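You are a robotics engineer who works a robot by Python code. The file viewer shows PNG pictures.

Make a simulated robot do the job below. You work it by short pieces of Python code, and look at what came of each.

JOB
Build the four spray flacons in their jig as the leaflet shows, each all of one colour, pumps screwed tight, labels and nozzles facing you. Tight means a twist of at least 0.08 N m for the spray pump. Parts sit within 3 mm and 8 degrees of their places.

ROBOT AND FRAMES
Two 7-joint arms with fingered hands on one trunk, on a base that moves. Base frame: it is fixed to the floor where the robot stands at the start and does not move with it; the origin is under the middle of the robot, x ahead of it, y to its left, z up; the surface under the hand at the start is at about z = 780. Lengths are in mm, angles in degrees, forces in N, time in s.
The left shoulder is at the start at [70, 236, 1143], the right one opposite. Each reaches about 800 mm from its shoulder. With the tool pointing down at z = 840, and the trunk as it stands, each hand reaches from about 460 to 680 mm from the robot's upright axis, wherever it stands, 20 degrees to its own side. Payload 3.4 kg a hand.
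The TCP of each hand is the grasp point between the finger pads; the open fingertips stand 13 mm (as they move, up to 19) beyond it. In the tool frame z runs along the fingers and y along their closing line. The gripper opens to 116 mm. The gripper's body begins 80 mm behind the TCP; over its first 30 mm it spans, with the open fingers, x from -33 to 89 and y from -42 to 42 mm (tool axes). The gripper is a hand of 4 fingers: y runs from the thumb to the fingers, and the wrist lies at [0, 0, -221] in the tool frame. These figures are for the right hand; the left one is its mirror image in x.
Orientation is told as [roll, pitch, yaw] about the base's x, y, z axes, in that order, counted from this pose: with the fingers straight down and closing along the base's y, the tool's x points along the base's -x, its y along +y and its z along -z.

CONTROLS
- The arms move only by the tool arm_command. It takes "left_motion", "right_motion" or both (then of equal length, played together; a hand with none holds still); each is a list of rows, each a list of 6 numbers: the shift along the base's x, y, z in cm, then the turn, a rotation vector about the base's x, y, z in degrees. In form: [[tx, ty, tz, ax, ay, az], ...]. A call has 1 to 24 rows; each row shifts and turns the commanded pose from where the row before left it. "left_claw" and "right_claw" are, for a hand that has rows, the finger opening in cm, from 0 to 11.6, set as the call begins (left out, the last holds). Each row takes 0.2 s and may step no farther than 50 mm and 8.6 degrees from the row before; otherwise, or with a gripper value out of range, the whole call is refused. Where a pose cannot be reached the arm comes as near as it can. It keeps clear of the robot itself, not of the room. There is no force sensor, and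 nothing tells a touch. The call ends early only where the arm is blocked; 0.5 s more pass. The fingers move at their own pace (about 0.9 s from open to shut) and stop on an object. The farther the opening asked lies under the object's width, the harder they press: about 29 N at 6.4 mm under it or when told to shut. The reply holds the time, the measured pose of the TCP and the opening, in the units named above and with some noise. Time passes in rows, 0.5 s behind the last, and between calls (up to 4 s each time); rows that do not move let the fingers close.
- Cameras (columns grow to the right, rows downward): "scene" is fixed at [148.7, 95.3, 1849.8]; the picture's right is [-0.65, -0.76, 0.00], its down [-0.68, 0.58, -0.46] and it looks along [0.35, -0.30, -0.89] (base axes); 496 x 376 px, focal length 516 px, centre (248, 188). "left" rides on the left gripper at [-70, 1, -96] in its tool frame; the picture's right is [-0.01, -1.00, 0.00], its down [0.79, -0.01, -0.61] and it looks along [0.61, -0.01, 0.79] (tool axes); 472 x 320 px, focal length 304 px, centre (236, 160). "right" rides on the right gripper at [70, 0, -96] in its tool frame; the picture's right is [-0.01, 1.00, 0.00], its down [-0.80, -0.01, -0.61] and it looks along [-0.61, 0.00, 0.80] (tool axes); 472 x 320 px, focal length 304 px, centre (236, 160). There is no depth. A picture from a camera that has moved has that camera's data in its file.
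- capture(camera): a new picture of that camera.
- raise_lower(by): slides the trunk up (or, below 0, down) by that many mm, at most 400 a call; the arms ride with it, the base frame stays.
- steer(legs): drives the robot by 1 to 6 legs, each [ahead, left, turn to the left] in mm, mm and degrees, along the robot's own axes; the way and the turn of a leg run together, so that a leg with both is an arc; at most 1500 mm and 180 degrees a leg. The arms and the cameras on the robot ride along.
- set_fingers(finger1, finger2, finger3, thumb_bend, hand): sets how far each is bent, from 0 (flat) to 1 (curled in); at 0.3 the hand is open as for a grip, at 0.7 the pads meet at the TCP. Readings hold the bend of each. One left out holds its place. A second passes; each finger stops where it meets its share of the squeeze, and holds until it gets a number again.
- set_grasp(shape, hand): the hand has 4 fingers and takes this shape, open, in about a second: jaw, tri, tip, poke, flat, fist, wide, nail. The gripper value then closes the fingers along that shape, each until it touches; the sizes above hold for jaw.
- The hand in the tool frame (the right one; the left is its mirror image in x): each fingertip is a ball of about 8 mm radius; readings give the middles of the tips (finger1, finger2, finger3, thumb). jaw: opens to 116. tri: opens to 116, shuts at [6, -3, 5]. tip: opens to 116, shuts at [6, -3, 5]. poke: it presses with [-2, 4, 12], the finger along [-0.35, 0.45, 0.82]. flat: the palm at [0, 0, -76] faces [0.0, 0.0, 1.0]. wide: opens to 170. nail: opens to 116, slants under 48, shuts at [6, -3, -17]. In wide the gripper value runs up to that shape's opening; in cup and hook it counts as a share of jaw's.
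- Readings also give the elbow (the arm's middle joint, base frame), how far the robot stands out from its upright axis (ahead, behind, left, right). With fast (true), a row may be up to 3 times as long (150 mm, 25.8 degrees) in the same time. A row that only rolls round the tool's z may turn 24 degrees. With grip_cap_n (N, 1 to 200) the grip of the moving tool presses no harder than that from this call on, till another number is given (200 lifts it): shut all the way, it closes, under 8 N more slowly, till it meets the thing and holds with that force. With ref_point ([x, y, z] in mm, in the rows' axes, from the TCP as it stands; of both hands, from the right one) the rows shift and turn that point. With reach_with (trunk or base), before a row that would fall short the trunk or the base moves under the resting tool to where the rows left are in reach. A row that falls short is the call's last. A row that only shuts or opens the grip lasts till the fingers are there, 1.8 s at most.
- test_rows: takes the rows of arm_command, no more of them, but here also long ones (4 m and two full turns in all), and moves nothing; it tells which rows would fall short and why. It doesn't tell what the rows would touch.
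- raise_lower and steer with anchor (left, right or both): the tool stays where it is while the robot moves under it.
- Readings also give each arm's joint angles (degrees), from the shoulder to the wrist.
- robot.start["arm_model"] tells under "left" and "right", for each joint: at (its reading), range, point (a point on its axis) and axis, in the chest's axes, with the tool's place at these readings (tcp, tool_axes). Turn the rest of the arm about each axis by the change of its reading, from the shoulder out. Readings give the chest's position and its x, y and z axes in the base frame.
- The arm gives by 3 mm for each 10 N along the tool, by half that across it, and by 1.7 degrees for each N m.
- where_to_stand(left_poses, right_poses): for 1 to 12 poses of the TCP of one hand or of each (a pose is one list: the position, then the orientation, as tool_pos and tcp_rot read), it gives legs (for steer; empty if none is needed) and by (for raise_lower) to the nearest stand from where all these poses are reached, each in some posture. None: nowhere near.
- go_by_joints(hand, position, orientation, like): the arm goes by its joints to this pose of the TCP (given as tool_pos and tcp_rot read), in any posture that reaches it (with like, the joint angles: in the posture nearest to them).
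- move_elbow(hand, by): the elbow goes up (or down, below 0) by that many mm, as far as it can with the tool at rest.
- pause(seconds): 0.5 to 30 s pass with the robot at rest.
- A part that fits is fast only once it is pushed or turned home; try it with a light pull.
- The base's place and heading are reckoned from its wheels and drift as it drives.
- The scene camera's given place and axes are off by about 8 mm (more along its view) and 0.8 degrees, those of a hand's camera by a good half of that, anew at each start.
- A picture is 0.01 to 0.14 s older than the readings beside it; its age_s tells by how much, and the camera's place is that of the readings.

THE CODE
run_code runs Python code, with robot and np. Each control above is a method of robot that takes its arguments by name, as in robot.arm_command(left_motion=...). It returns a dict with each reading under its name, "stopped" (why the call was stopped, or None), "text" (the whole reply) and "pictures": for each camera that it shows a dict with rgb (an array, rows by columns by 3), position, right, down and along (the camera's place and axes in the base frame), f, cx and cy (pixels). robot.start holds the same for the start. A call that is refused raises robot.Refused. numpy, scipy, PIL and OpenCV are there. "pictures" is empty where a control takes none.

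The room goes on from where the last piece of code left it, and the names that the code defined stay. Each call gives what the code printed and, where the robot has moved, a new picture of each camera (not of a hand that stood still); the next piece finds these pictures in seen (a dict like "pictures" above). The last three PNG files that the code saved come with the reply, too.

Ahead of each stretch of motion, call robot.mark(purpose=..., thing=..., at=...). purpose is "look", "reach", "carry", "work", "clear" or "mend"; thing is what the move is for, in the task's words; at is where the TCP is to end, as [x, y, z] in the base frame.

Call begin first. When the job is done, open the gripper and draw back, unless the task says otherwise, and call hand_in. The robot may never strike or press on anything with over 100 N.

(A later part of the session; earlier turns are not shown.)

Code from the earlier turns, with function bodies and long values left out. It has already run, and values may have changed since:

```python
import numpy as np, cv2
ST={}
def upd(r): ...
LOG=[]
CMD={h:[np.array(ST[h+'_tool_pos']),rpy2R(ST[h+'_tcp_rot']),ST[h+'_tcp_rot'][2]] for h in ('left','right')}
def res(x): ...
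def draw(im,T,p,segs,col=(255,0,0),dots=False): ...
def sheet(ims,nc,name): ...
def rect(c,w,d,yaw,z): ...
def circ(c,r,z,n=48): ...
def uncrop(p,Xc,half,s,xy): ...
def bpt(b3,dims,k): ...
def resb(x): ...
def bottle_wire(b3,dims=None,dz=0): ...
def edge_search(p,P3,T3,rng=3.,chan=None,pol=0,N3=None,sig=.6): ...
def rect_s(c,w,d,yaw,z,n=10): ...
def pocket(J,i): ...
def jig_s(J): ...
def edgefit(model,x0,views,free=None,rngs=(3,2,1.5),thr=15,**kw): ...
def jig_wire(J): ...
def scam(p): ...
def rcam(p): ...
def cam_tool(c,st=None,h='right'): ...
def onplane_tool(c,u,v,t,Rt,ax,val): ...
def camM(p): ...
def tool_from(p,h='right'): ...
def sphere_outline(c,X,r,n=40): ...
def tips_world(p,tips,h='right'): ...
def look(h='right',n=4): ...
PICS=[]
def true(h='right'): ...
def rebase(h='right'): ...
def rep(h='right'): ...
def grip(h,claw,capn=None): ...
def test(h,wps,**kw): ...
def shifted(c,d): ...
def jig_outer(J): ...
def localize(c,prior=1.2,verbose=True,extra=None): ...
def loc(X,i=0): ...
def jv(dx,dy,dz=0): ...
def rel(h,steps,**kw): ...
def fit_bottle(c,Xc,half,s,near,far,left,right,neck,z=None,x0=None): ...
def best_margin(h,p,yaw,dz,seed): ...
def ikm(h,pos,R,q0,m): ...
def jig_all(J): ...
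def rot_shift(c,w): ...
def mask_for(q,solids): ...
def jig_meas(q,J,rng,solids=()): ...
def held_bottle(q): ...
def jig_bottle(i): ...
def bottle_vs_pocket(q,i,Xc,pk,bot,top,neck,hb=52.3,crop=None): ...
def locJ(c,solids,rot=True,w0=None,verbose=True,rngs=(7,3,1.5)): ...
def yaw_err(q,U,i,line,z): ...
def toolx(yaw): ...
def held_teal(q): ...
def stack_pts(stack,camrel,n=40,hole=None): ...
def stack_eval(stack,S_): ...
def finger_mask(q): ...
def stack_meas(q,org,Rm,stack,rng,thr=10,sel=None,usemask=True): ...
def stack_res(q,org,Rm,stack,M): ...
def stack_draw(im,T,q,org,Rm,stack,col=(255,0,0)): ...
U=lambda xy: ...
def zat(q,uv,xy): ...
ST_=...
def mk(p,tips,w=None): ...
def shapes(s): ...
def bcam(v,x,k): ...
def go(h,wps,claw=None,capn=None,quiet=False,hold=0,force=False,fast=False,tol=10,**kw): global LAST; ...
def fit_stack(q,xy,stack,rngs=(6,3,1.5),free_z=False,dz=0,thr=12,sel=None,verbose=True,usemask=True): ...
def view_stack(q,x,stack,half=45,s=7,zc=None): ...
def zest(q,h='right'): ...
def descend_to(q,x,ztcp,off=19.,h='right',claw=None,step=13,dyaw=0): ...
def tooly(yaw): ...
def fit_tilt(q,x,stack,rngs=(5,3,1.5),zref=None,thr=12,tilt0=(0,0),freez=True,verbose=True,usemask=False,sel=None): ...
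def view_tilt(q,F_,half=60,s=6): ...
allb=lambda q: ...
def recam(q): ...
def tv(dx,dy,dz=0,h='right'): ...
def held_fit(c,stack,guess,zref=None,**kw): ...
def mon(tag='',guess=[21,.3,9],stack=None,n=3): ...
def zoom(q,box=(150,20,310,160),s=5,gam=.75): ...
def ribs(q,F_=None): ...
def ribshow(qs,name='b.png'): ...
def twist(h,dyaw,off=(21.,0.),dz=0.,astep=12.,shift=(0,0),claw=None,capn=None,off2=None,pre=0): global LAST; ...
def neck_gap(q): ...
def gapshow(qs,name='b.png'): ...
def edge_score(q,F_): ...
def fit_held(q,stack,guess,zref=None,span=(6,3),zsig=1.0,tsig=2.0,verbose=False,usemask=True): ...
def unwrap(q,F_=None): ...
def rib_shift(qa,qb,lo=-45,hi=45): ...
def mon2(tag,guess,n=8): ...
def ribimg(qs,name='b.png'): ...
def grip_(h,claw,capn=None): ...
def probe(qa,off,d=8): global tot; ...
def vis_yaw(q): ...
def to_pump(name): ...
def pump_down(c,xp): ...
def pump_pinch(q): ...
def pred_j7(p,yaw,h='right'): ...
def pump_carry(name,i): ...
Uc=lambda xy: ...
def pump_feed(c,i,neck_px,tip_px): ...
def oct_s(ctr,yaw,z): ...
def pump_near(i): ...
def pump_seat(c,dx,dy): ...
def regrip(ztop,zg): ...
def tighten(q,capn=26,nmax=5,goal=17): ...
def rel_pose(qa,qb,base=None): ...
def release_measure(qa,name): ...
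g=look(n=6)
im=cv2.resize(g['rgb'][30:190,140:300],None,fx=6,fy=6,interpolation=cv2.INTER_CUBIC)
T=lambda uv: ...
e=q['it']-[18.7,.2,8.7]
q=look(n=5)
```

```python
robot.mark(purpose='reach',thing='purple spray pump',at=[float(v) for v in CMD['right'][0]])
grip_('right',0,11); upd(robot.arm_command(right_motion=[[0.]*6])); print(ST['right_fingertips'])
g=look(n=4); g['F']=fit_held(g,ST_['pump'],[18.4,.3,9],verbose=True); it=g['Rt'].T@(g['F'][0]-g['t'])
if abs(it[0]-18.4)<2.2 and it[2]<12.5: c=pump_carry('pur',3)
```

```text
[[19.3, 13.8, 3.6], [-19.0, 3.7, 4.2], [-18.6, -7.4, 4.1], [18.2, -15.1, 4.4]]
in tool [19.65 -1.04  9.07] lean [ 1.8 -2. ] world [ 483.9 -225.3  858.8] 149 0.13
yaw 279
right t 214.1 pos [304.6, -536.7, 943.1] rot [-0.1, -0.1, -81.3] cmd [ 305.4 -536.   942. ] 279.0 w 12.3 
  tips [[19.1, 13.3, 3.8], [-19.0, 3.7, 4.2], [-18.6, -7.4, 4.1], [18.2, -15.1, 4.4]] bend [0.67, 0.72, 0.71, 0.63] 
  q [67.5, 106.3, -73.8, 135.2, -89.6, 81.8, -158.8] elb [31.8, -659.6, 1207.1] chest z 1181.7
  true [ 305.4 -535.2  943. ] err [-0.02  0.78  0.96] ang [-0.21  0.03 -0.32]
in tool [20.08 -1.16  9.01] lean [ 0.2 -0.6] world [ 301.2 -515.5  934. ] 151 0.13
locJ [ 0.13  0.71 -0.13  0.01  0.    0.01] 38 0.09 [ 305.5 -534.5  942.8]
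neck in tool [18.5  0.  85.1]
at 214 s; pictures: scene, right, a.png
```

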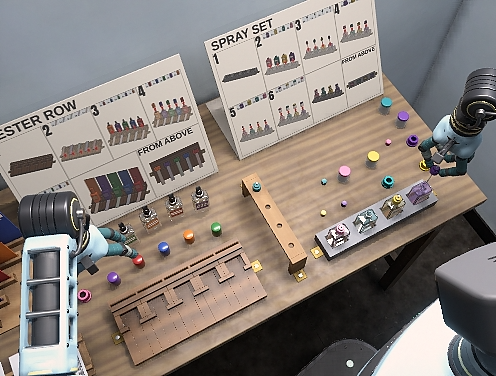

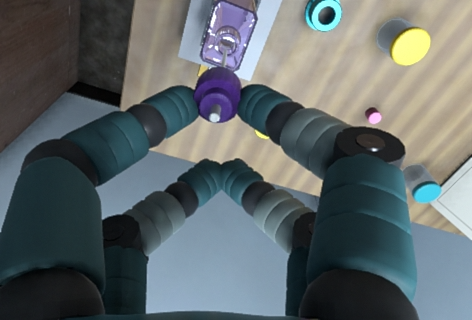

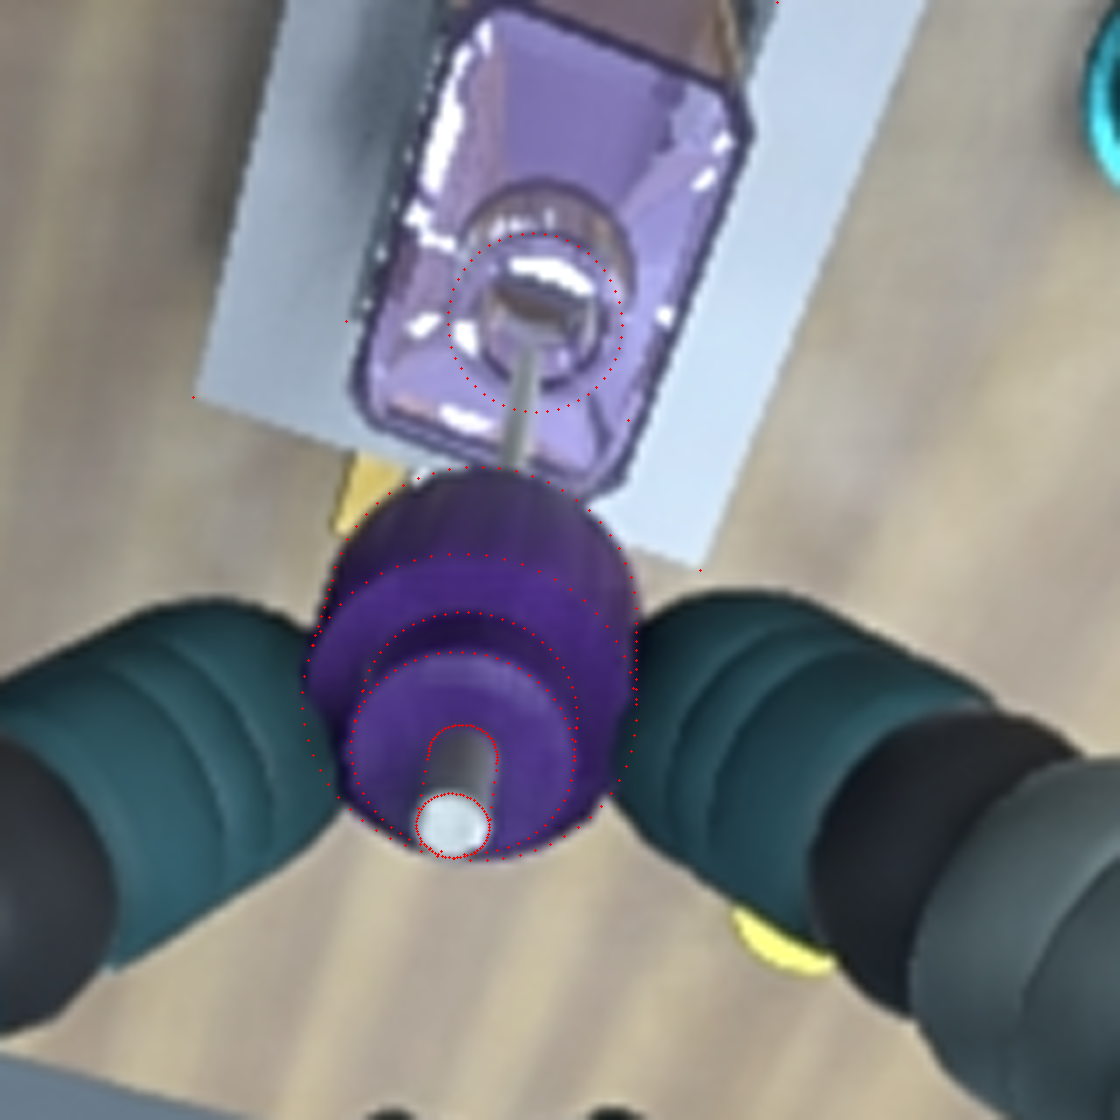

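```python
c=pump_feed(c,3,(541,327),(528,343))
```

```text
neck [18.2  0.5 85.2] tip [20.3 -0.1 74. ] pump [20.1 -1.2  9. ]
in tool [20.42 -1.2   8.94] lean [ 0.  -0.4] world [ 303.6 -519.   878.2] 146 0.14
locJ [ 0.07  1.85  0.35  0.01 -0.   -0.  ] 32 0.11 [ 307.9 -537.1  887.5]
pocket in tool [21.5 -2.2 29.8] [308.8, -537.8, 887.7] [ 307.4 -537.6  887.3]
at 216 s; pictures: scene, right, a.png
```

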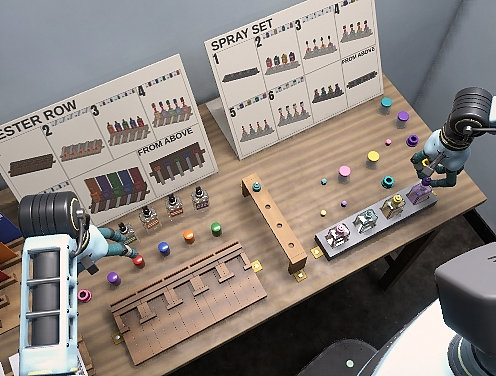

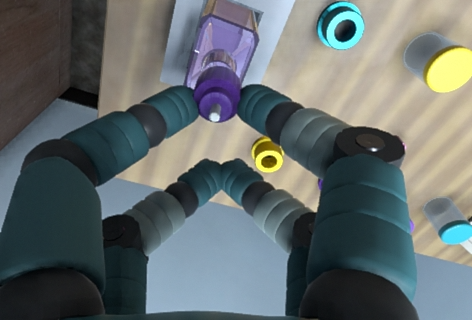

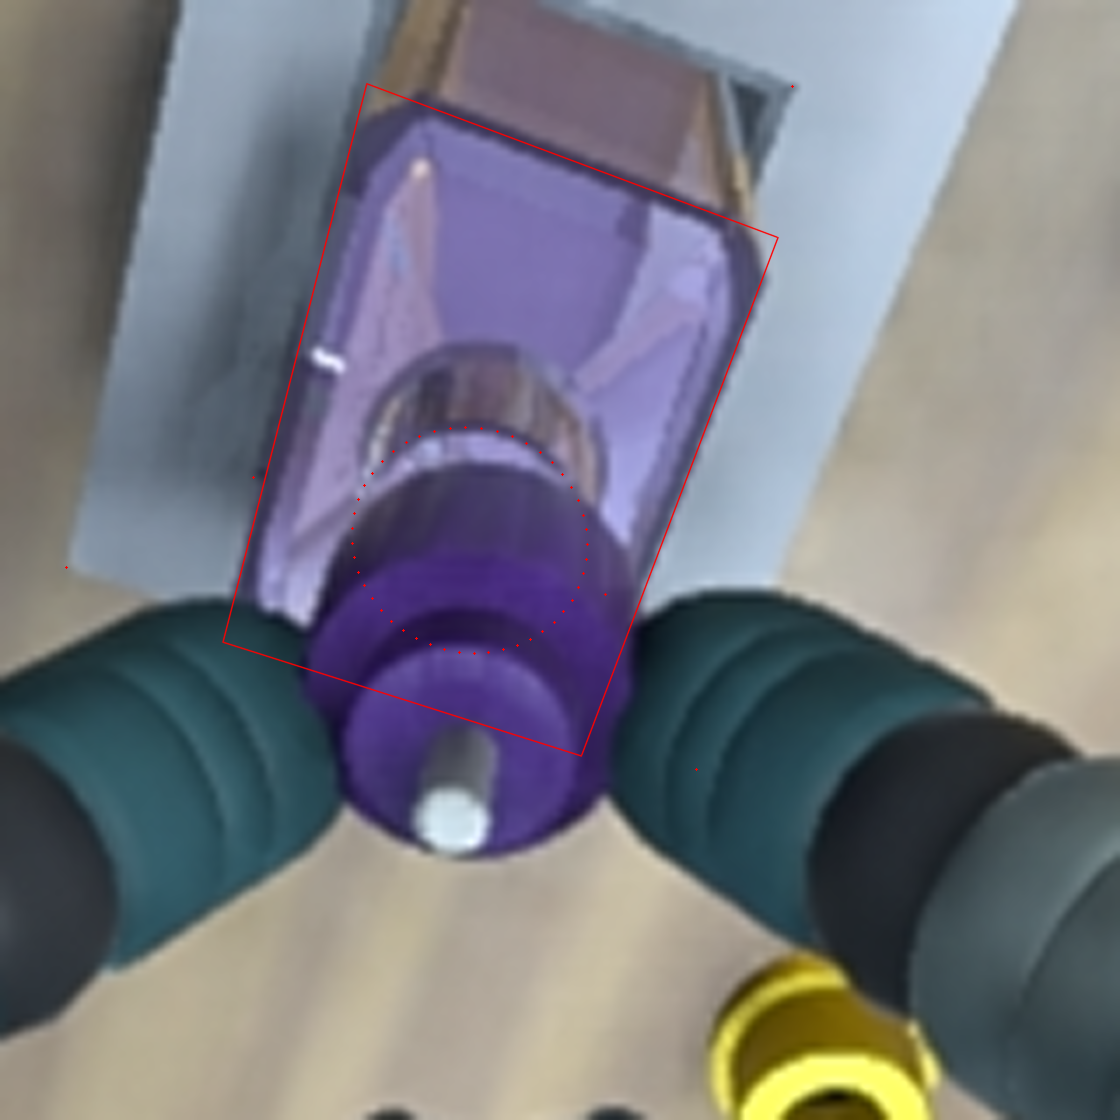

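```python
q=pump_seat(c,.9,-.6); print(ST['right_joint angles'])
sheet([cv2.resize(q['rgb'][0:160,150:310],None,fx=5,fy=5,interpolation=cv2.INTER_CUBIC)],1,'a.png')
```

```text
seated cmd z 870.0 read 872.2 cam 872.2 loc 872.5 in tool [20.39 -1.16  7.5 ] lean [-1.3  0.2] world [ 303.4 -516.9  865. ] yaw err -0.36 13.6 -14.6
[59.8, 101.9, -81.1, 131.4, -99.6, 70.5, -156.9]
at 217 s; pictures: scene, right, a.png
```

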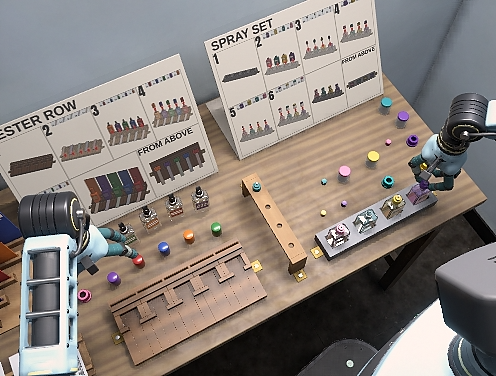

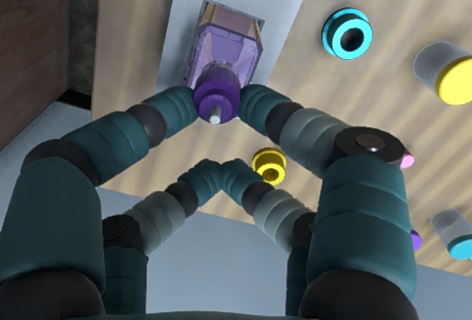

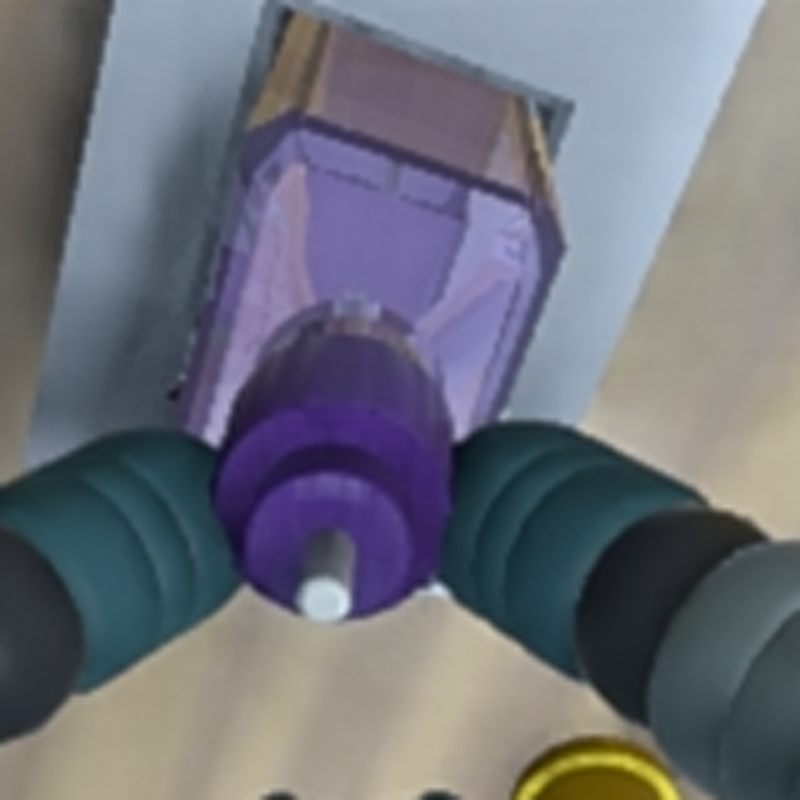

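```python
robot.mark(purpose='work',thing='purple spray pump',at=[float(v) for v in CMD['right'][0]+[0,0,-5]])
tot=0; d=163-ST['right_joint angles'][6]; twist('right',-d,off=q['it'][:2],dz=-1.5,astep=17); tot+=d
q=mon2('stroke1',[20.4,-1,6.5],5); print(tot,ST['right_joint angles'])
sheet([cv2.resize(q['rgb'][0:160,150:310],None,fx=5,fy=5,interpolation=cv2.INTER_CUBIC)],1,'a.png')
zt=(q['ql']['t']+q['ql']['Rt']@q['it'])[2]
if 861.5<zt<865.2: q2=regrip(863.3,5)
```

```text
stroke1 cmd z 868.5 read 869.8 cam 868.7 loc 868.4 in tool [21.75 -1.46  6.41] lean [ 0.  -0.2] world [ 302.  -516.   862.2] yaw err -0.27 13.6 -14.6
319.9 [62.0, 98.8, -82.1, 130.0, -99.6, 72.4, 164.4]
open cmd z 868.5 read 868.3 cam 869.7 loc 867.7 in tool [19.72 -1.91  5.23] lean [-1.4 -0.3] world [ 303.2 -517.1  862.6] yaw err -0.3 22.1 -23.6
back cmd z 869.3 read 868.9 cam 869.7 loc 869.1 in tool [18.8   1.62  5.4 ] lean [-1.6  0.2] world [ 302.3 -518.2  863.6] yaw err -0.15 22.1 -22.3
at 228 s; pictures: scene, right, a.png
```

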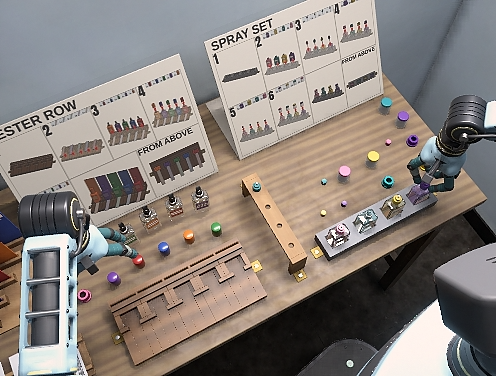

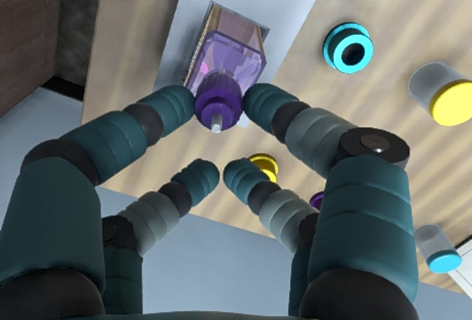

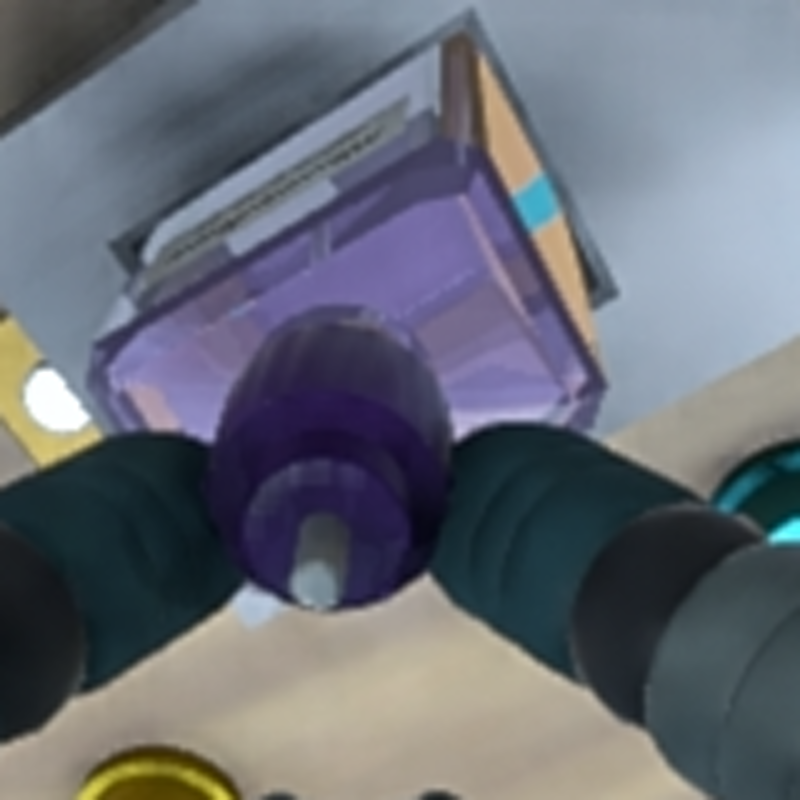

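```python
d=163-ST['right_joint angles'][6]; twist('right',-d,off=(18.7,.3),dz=-2.2,astep=17,pre=1); tot+=d
q=mon2('stroke2',[18.7,.3,5],5); print(tot,ST['right_joint angles'])
sheet([cv2.resize(q['rgb'][0:160,150:310],None,fx=5,fy=5,interpolation=cv2.INTER_CUBIC)],1,'a.png')
zt=(q['ql']['t']+q['ql']['Rt']@q['it'])[2]
if 859.5<zt<863: q2=regrip(861.2,4)
```

```text
stroke2 cmd z 867.1 read 867.2 cam 868.3 loc 867.9 in tool [18.61 -0.82  5.24] lean [-1.4  0.4] world [ 303.6 -516.3  862.8] yaw err -0.39 14.7 -15.1
643.5999999999999 [61.3, 98.9, -81.8, 130.3, -99.9, 71.7, 163.9]
open cmd z 867.1 read 867.7 cam 868.7 loc 868.8 in tool [19.24 -1.08  7.63] lean [-1.2 -0.2] world [ 302.9 -515.9  861.2] yaw err -0.42 22.2 -22.2
back cmd z 864.7 read 865.6 cam 866.6 loc 866.3 in tool [19.34  1.47  5.4 ] lean [-1.1 -0. ] world [ 302.6 -516.8  861. ] yaw err -0.26 22.2 -22.2
at 240 s; pictures: scene, right, a.png
```

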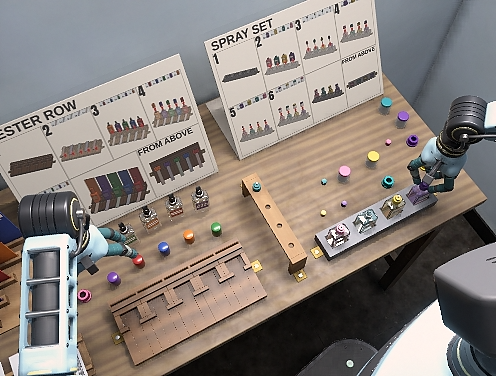

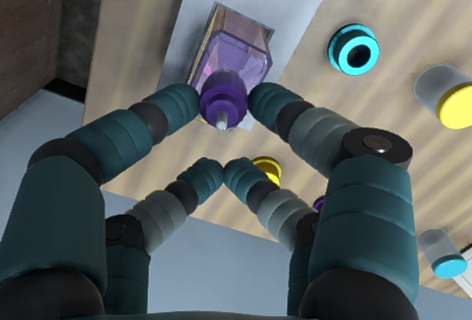

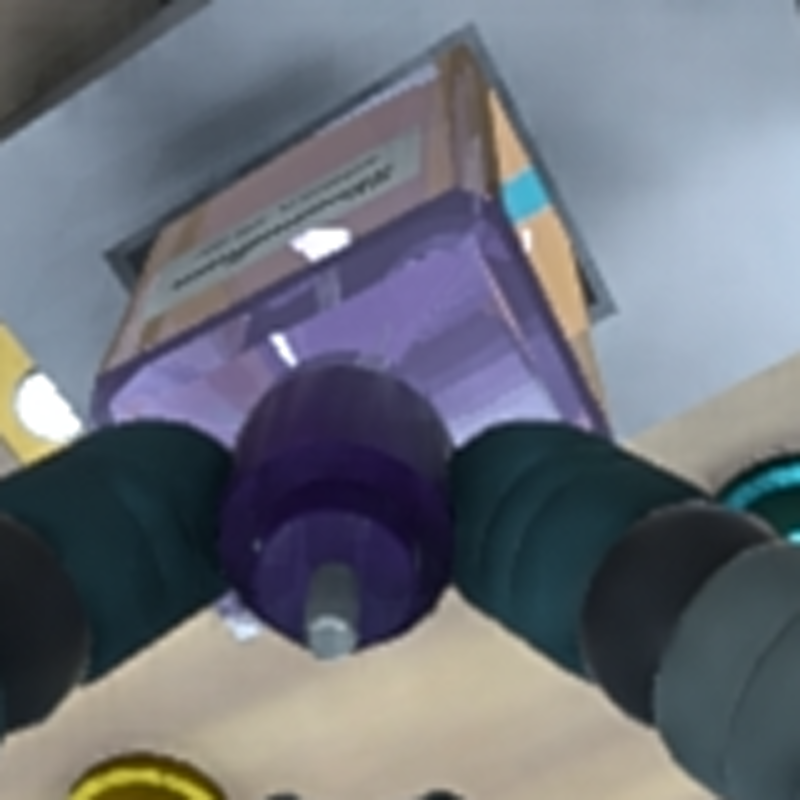

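```python
d=870-tot; twist('right',-d,off=(18.7,.3),dz=-2.0,astep=17,pre=1); tot+=d
q=mon2('stroke3',[18.7,.3,5],10); print(tot,ST['right_joint angles'])
for k in range(5):
    q,rs=probe(q,(18.7,.3))
    if rs[0]>3: break
sheet([cv2.resize(q['rgb'][0:160,150:310],None,fx=5,fy=5,interpolation=cv2.INTER_CUBIC)],1,'a.png')
```

```text
stroke3 cmd z 862.7 read 864.1 cam 863.0 loc 864.3 in tool [19.1   1.66  5.14] lean [0.3 2. ] world [ 300.1 -515.7  859.2] yaw err -0.27 16.2 -13.8
870.0 [53.3, 97.0, -74.8, 134.1, -102.0, 71.8, 72.5]
878.0 cmd z 862.7 read 863.5 cam 863.6 loc 863.6 in tool [18.97  1.6   5.47] lean [-0.1  1.8] world [ 300.7 -515.1  858.2] yaw err -0.03 16.2 -13.8
   ribs (np.float64(-0.25), np.float64(0.98), np.float64(0.97)) j7 80.1
886.0 cmd z 862.6 read 862.8 cam 862.7 loc 863.6 in tool [19.06  1.    5.59] lean [-0.2  0.9] world [ 301.4 -515.8  858. ] yaw err -0.25 16.2 -13.5
   ribs (np.float64(4.25), np.float64(0.91), np.float64(0.08)) j7 87.9
at 246 s; pictures: scene, right, a.png
```

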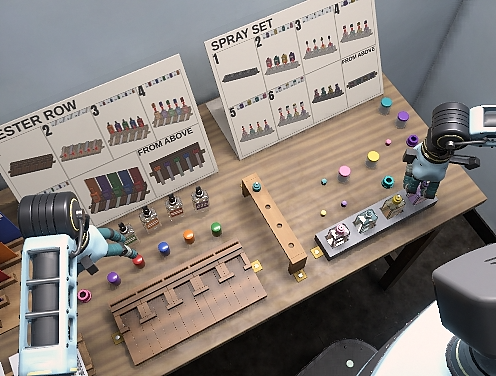

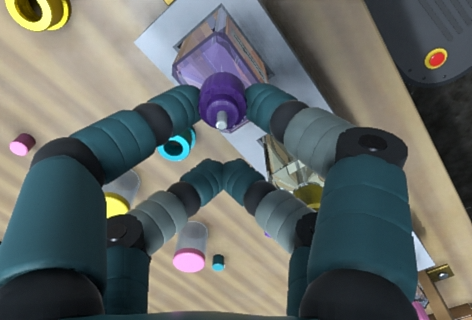

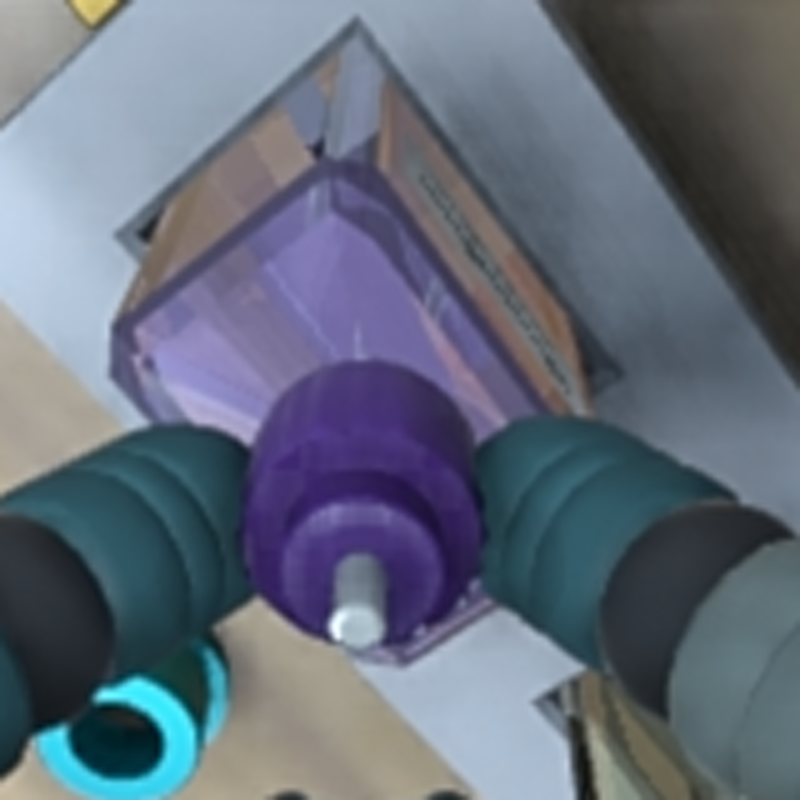

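```python
upd(robot.arm_command(right_motion=[[0.]*6]*3,right_claw=0,grip_cap_n=200))
qs=mon2('squeezed',q['it'],10); print(rib_shift(q,qs)); q=qs
for k in range(4):
    if abs(q['it'][0]-18.7)>2.2: print('off centre'); break
    q,rs=probe(q,(18.7,.3))
    if rs[0]>4.5: break
sheet([cv2.resize(q['rgb'][0:160,150:310],None,fx=5,fy=5,interpolation=cv2.INTER_CUBIC)],1,'a.png')
```

```text
squeezed cmd z 862.6 read 862.3 cam 862.3 loc 863.2 in tool [18.93  1.38  5.6 ] lean [0.  1.4] world [ 300.9 -515.4  857.7] yaw err -0.3 15.0 -12.1
(np.float64(-0.5), np.float64(0.93), np.float64(0.91))
894.0 cmd z 862.6 read 862.9 cam 863.5 loc 863.4 in tool [20.33  1.47  5.77] lean [0.5 1.1] world [ 300.5 -515.7  857.7] yaw err -0.35 15.0 -12.1
   ribs (np.float64(8.25), np.float64(0.91), np.float64(-0.77)) j7 95.6
at 247 s; pictures: scene, right, a.png
```

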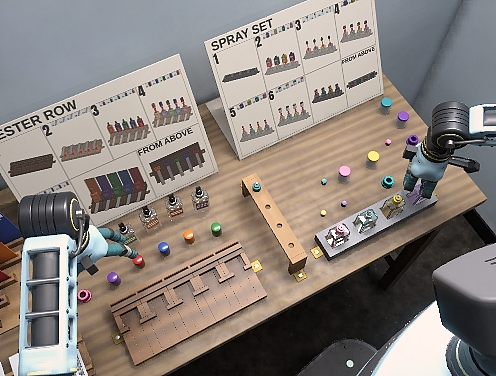

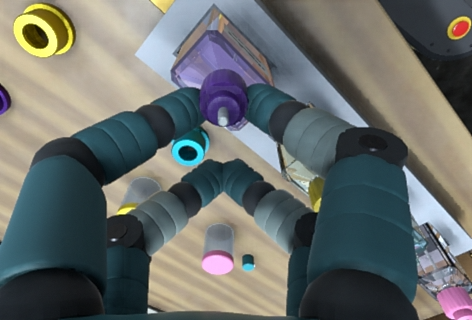

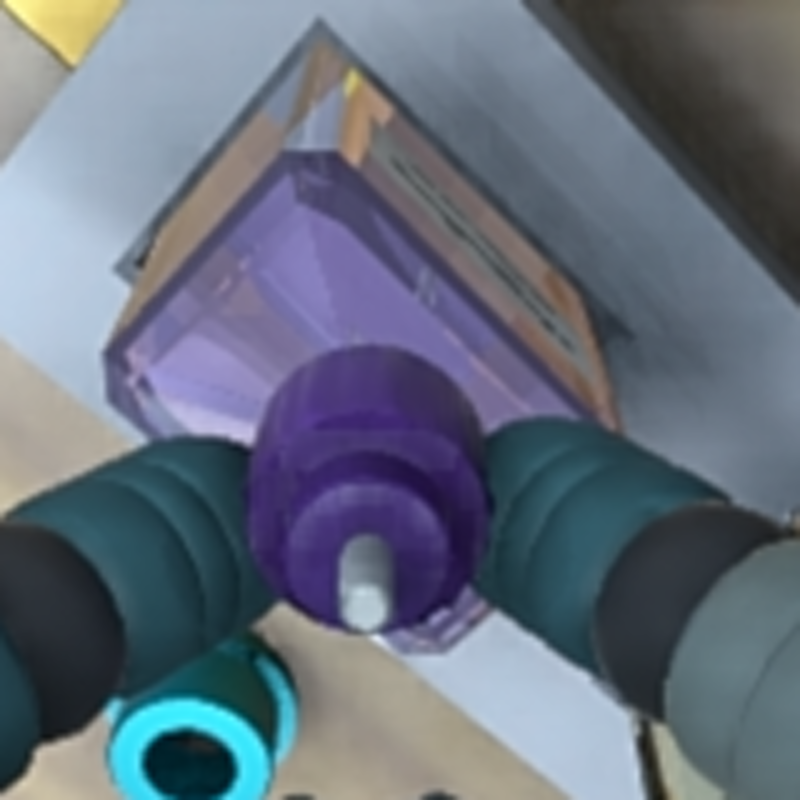

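```python
qa=q
twist('right',-8,off=(20.0,1.2),off2=(18.9,1.0),dz=0,astep=8.3); tot+=8
q=mon2(str(tot),qa['it'],10); print(rib_shift(qa,q))
sheet([cv2.resize(z_['rgb'][50:140,180:270],None,fx=7,fy=7,interpolation=cv2.INTER_CUBIC) for z_ in (qs,qa,q)],3,'a.png')
```

```text
902.0 cmd z 862.6 read 863.2 cam 862.7 loc 863.7 in tool [20.36  1.52  5.51] lean [1.9 1.8] world [ 298.9 -515.5  858.2] yaw err -0.16 15.0 -12.1
(np.float64(2.25), np.float64(0.93), np.float64(0.62))
at 248 s; pictures: scene, right, a.png
```

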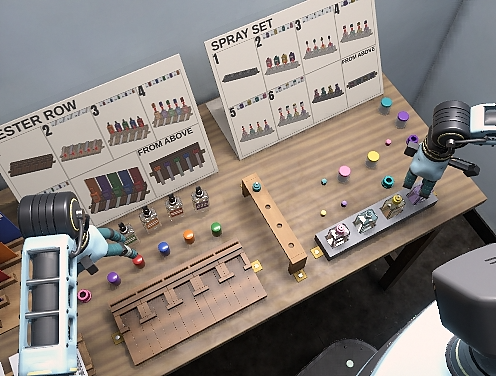

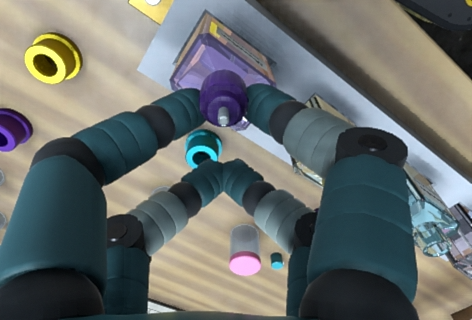

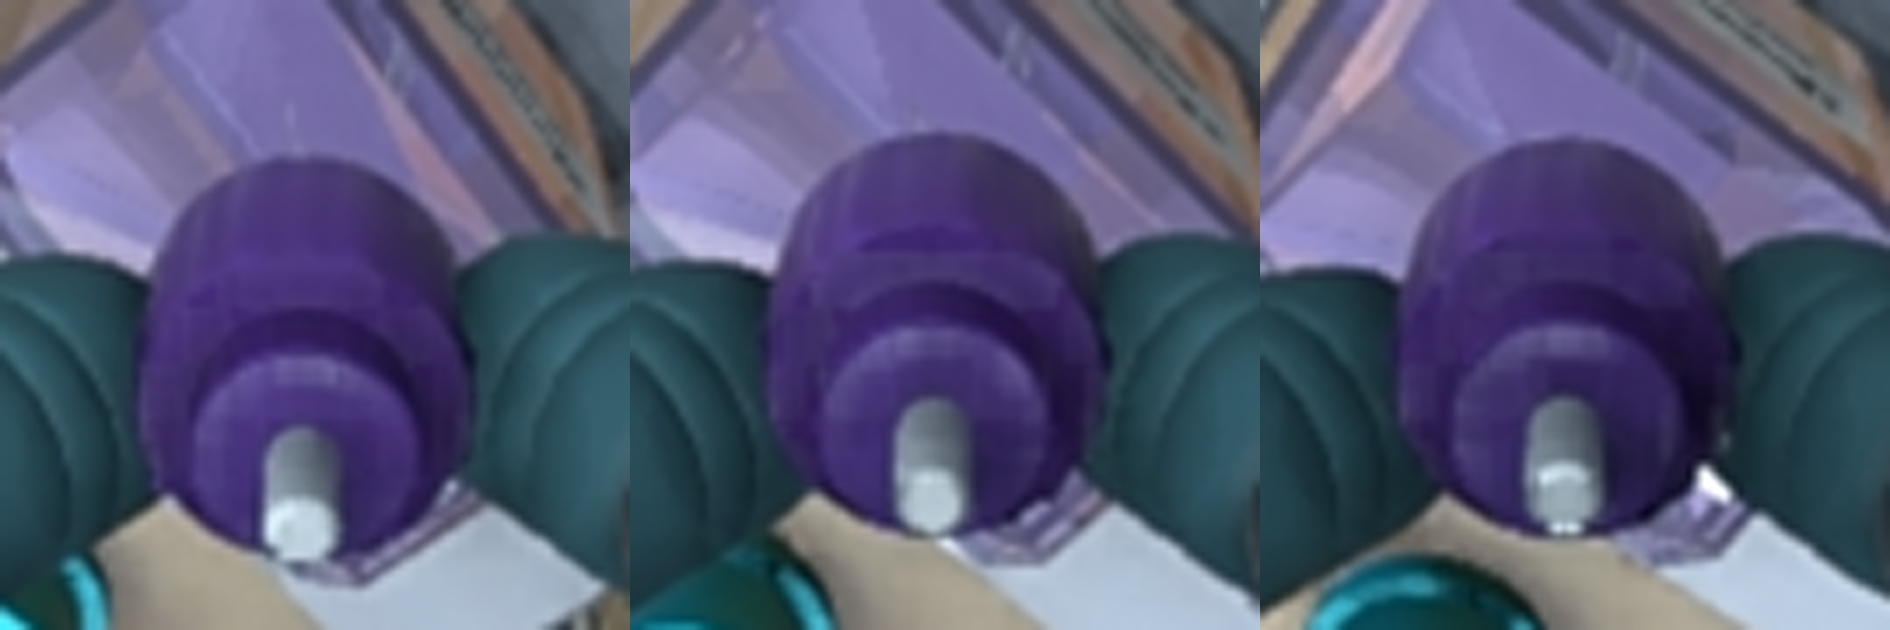

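```python
for k in range(3):
    if abs(q['it'][0]-18.7)>2.6: print('off centre'); break
    q,rs=probe(q,(19.8,1.0))
    if rs[0]>5: break
sheet([cv2.resize(q['rgb'][0:160,150:310],None,fx=5,fy=5,interpolation=cv2.INTER_CUBIC)],1,'a.png')
```

```text
910.0 cmd z 862.5 read 864.6 cam 864.3 loc 863.5 in tool [20.41  1.44  5.6 ] lean [2.2 1.2] world [ 298.8 -515.9  858.1] yaw err -0.05 15.0 -12.1
   ribs (np.float64(2.0), np.float64(0.98), np.float64(0.73)) j7 110.1
918.0 cmd z 862.5 read 863.3 cam 864.1 loc 864.4 in tool [21.08  1.54  5.74] lean [2.6 0.9] world [ 298.5 -515.7  858.8] yaw err -0.17 15.0 -11.1
   ribs (np.float64(0.25), np.float64(0.96), np.float64(0.96)) j7 117.6
926.0 cmd z 862.4 read 863.3 cam 863.1 loc 863.9 in tool [21.42  1.32  6.16] lean [2.9 1.2] world [ 298.5 -515.4  857.8] yaw err 0.21 15.0 -11.1
   ribs (np.float64(3.25), np.float64(0.95), np.float64(0.42)) j7 124.5
at 251 s; pictures: scene, right, a.png
```

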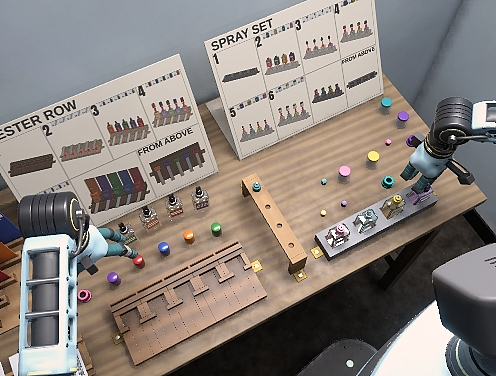

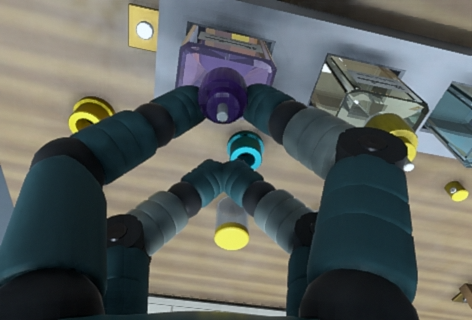

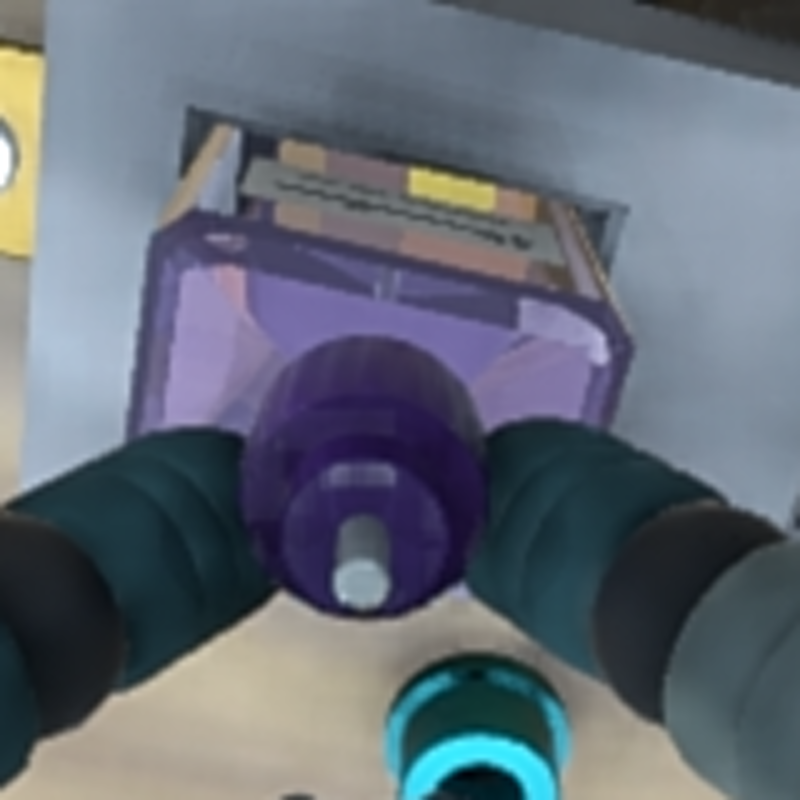

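```python
qb=release_measure(q,'pur')
```

```text
open cmd z 862.4 read 862.3 cam 861.3 loc 862.4 in tool [15.47  0.24  3.92] lean [-1. -0.] world [ 303.7 -516.8  858.6] yaw err -0.08 22.3 -22.1
[0.1, 0.4, 1.3] [0.1, 0.2, 1.2]
[ 0.84 -0.39  1.3 ] [-0.045  0.033 -0.233] torque ~ 0.137 with side force 0.185
at 252 s; pictures: scene, right
```

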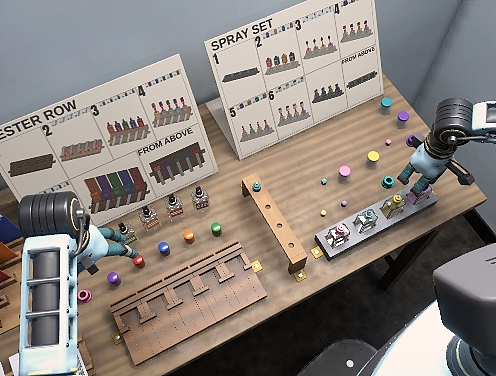

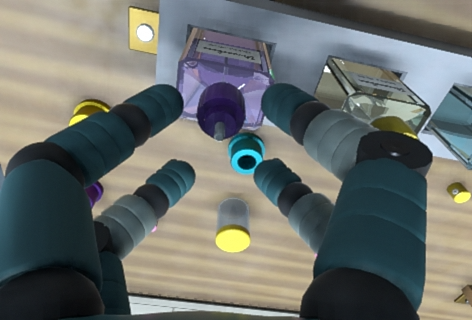

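```python
c,xp=to_pump('pump_teal')
F=fit_held(c,ST_['pump'],c['Rt'].T@(np.r_[xp[:2],860.58]-c['t']),zsig=3,verbose=True); print(zest(c),ST['right_tool_pos'],CMD['right'][0])
F0=fit_held(PICS[98],ST_['pump'],[19.5,-.1,36],zsig=3,verbose=True)
```

```text
right t 256.6 pos [528.2, -255.7, 896.2] rot [0.1, 0.0, -101.9] cmd [ 528.9 -254.   897. ] 258.5 w 30.5 
  tips [[18.6, 21.9, 3.5], [-18.8, 21.8, 4.1], [-19.0, -21.3, 3.5], [18.2, -22.1, 4.3]] bend [0.6, 0.6, 0.6, 0.6] 
  q [75.8, 26.1, -80.4, 81.1, -103.2, 91.0, -114.2] elb [323.6, -483.0, 1118.1] chest z 1178.7
  true [ 528.7 -253.2  896.9] err [-0.22  0.73 -0.14] ang [-0.08  0.11 -0.21]
fit [ 534.57 -234.4     0.  ] 206 0.34 in tool [19.56  1.99 36.32]
in tool [18.91  1.86 38.26] lean [-1.2  0.4] world [ 534.3 -235.   858.6] 213 0.25
896.5324933660572 [528.2, -255.7, 896.2] [ 528.9 -254.   897. ]
in tool [17.95 -0.4  40.62] lean [-2.4 -0. ] world [ 485.2 -226.5  856. ] 211 0.17
at 257 s; pictures: scene, right, a.png
```

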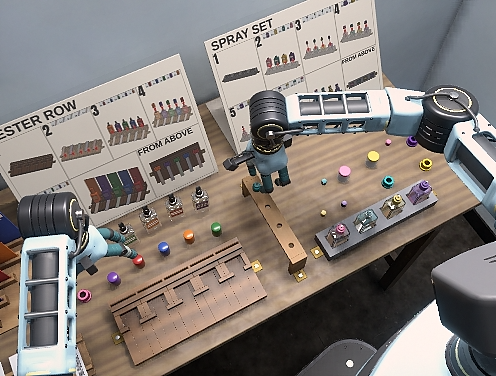

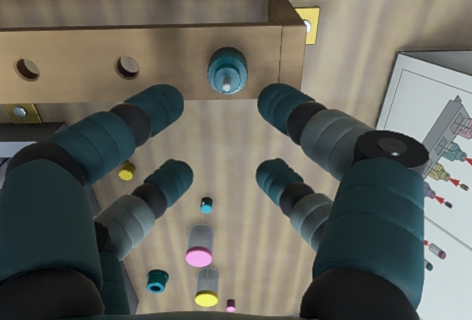

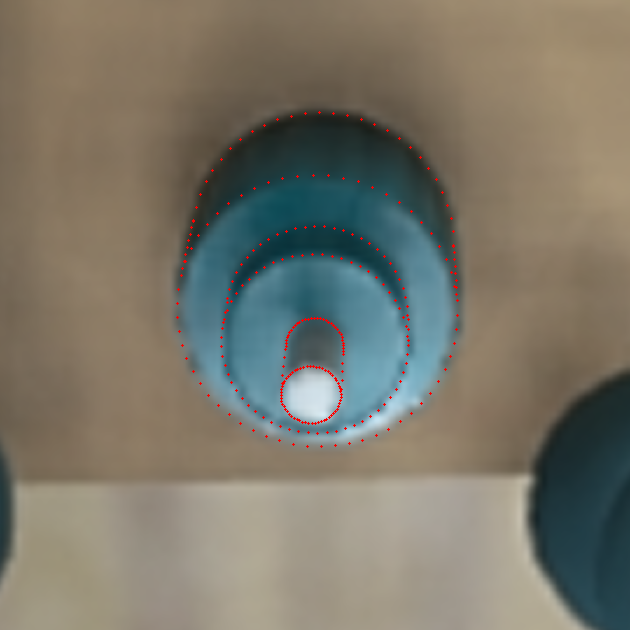

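```python
x=xp.copy(); x[:2]-=.3*tooly(258.5)
descend_to(c,x,868.7,off=18.8,step=14)
q=look(n=5); q['F']=fit_held(q,ST_['pump'],[18.6,.3,8.6],verbose=True); q['it']=q['Rt'].T@(q['F'][0]-q['t']); print(ST['right_tool_pos'],q['t'],CMD['right'][0])
ok=7.5<q['it'][2]<10.2
if ok:
    g=pump_pinch(q); upd(robot.arm_command(right_motion=[[0.]*6])); print(ST['right_fingertips'])
    g=look(n=4); g['F']=fit_held(g,ST_['pump'],[18.4,.3,9],verbose=True); it=g['Rt'].T@(g['F'][0]-g['t'])
    if abs(it[0]-18.6)<2.2: c=pump_carry('teal',1)
```

```text
d [1.8 0.5] dz -27.8
in tool [18.34 -1.01  9.48] lean [-0.6  0.1] world [ 534.6 -234.6  860.7] 208 0.14
[531.7, -253.2, 870.1] [ 531.8 -252.8  870.1] [ 530.7 -253.5  869.2]
in tool [18.38  1.38 11.11] lean [-1.5  0.1] world [ 534.6 -236.5  859.3] 191 0.14
[[19.5, 19.0, 3.6], [-19.0, 7.8, 3.8], [-19.0, -8.5, 4.0], [18.8, -15.9, 3.3]]
[[19.0, 15.9, 3.8], [-18.8, 6.9, 4.2], [-18.5, -4.4, 4.7], [18.8, -13.2, 2.8]]
in tool [19.07  1.23 12.69] lean [-0.6  1.5] world [ 534.6 -235.9  857.7] 161 0.24
yaw 309
right t 265.0 pos [344.1, -392.3, 942.7] rot [-0.4, 0.2, -51.2] cmd [ 343.  -391.9  942. ] 309.0 w 10.5 
  tips [[19.0, 15.9, 3.8], [-18.8, 6.9, 4.2], [-19.1, -6.5, 4.3], [19.1, -14.1, 3.2]] bend [0.65, 0.71, 0.71, 0.65] 
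  q [72.5, 74.1, -74.9, 136.0, -94.3, 92.3, -157.5] elb [171.8, -643.5, 1153.2] chest z 1178.6
  true [ 342.8 -391.9  944.1] err [-0.29 -0.03  2.07] ang [-0.44  0.19 -0.23]
in tool [21.42  1.22  9.  ] lean [0.  0.1] world [ 330.2 -374.4  935.1] 163 0.24
locJ [ 0.69 -0.13 -1.25  0.   -0.    0.06] 92 0.03 [ 343.4 -392.   942.8]
neck in tool [19.9  1.  85.2]
at 265 s; pictures: scene, right, a.png
```

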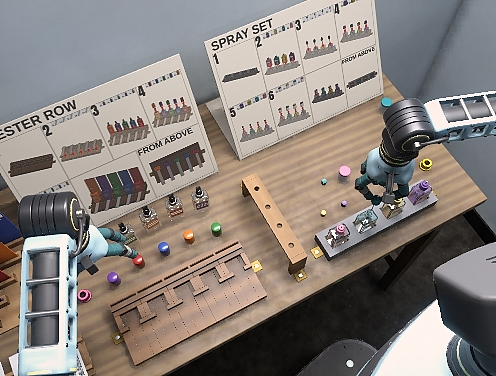

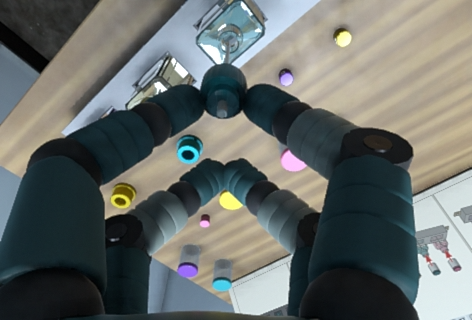

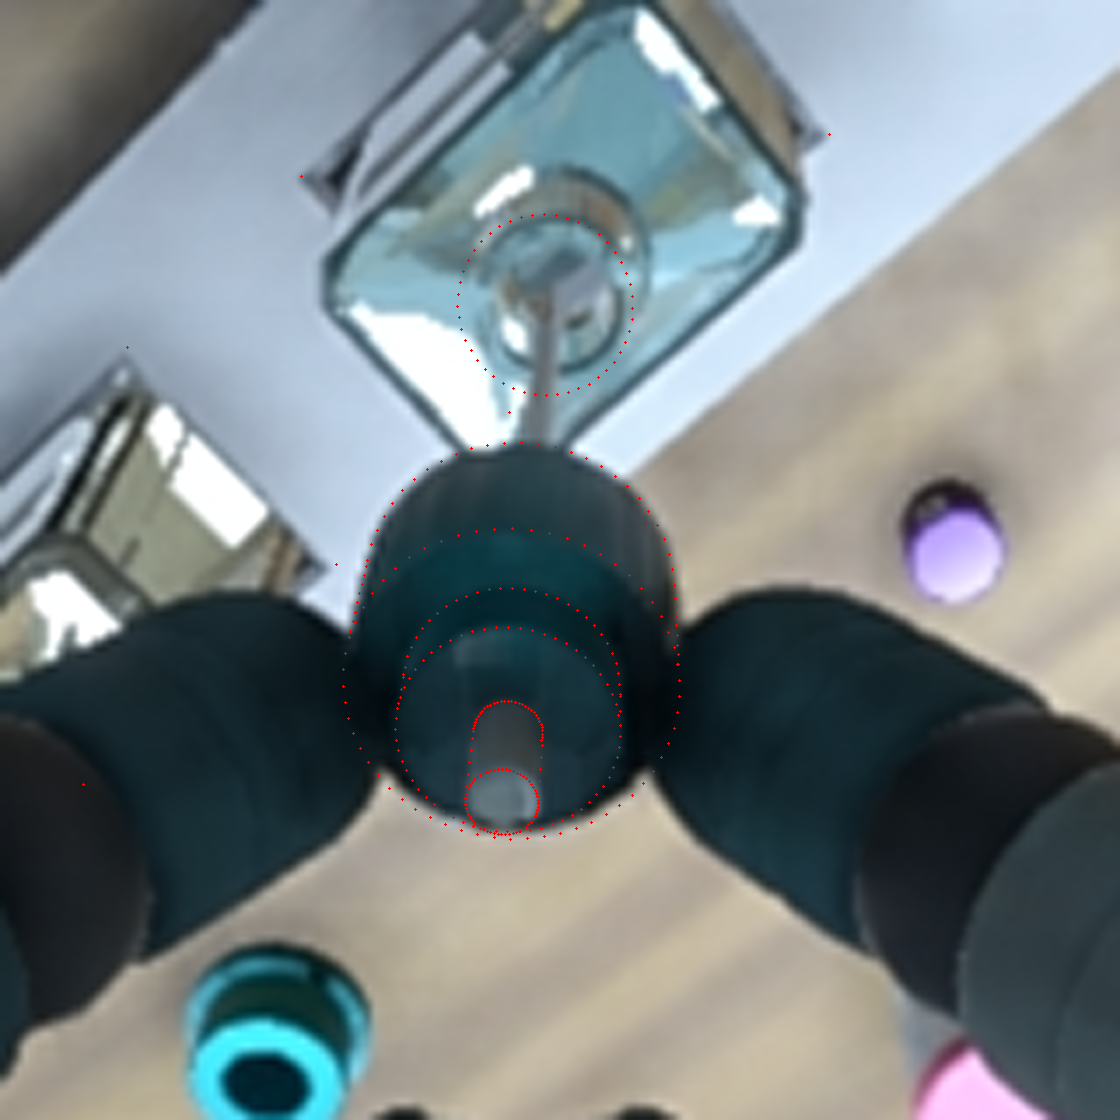

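```python
for z0 in (9,11,13):
    F=fit_held(c,ST_['pump'],[20.5,1.2,z0],zsig=3,verbose=True)
c['F']=fit_held(c,ST_['pump'],[20.5,1.2,11],zsig=2,verbose=True); c['it']=c['Rt'].T@(c['F'][0]-c['t'])
c=pump_feed(c,1,(556,312),(549,298))
```

```text
in tool [21.43  1.22  8.97] lean [0.  0.1] world [ 330.2 -374.4  935.2] 164 0.24
in tool [21.32  1.21  9.24] lean [-0.   0.1] world [ 330.3 -374.5  934.9] 163 0.24
in tool [21.37  1.21  9.1 ] lean [0.  0.1] world [ 330.2 -374.5  935. ] 163 0.24
in tool [21.31  1.21  9.27] lean [-0.1  0.1] world [ 330.3 -374.5  934.9] 163 0.24
neck [19.4  1.8 85.4] tip [23.7  1.7 74.3] pump [21.3  1.2  9.3]
in tool [21.6   1.24  8.97] lean [-0.5 -0. ] world [ 332.2 -375.1  878.1] 160 0.27
locJ [-0.17  0.04  0.31  0.01 -0.    0.03] 125 0.01 [ 344.6 -392.7  887.4]
pocket in tool [21.4 -0.1 29.7] [344.8, -394.4, 886.3] [ 344.8 -393.   887.1]
at 267 s; pictures: scene, right, a.png
```

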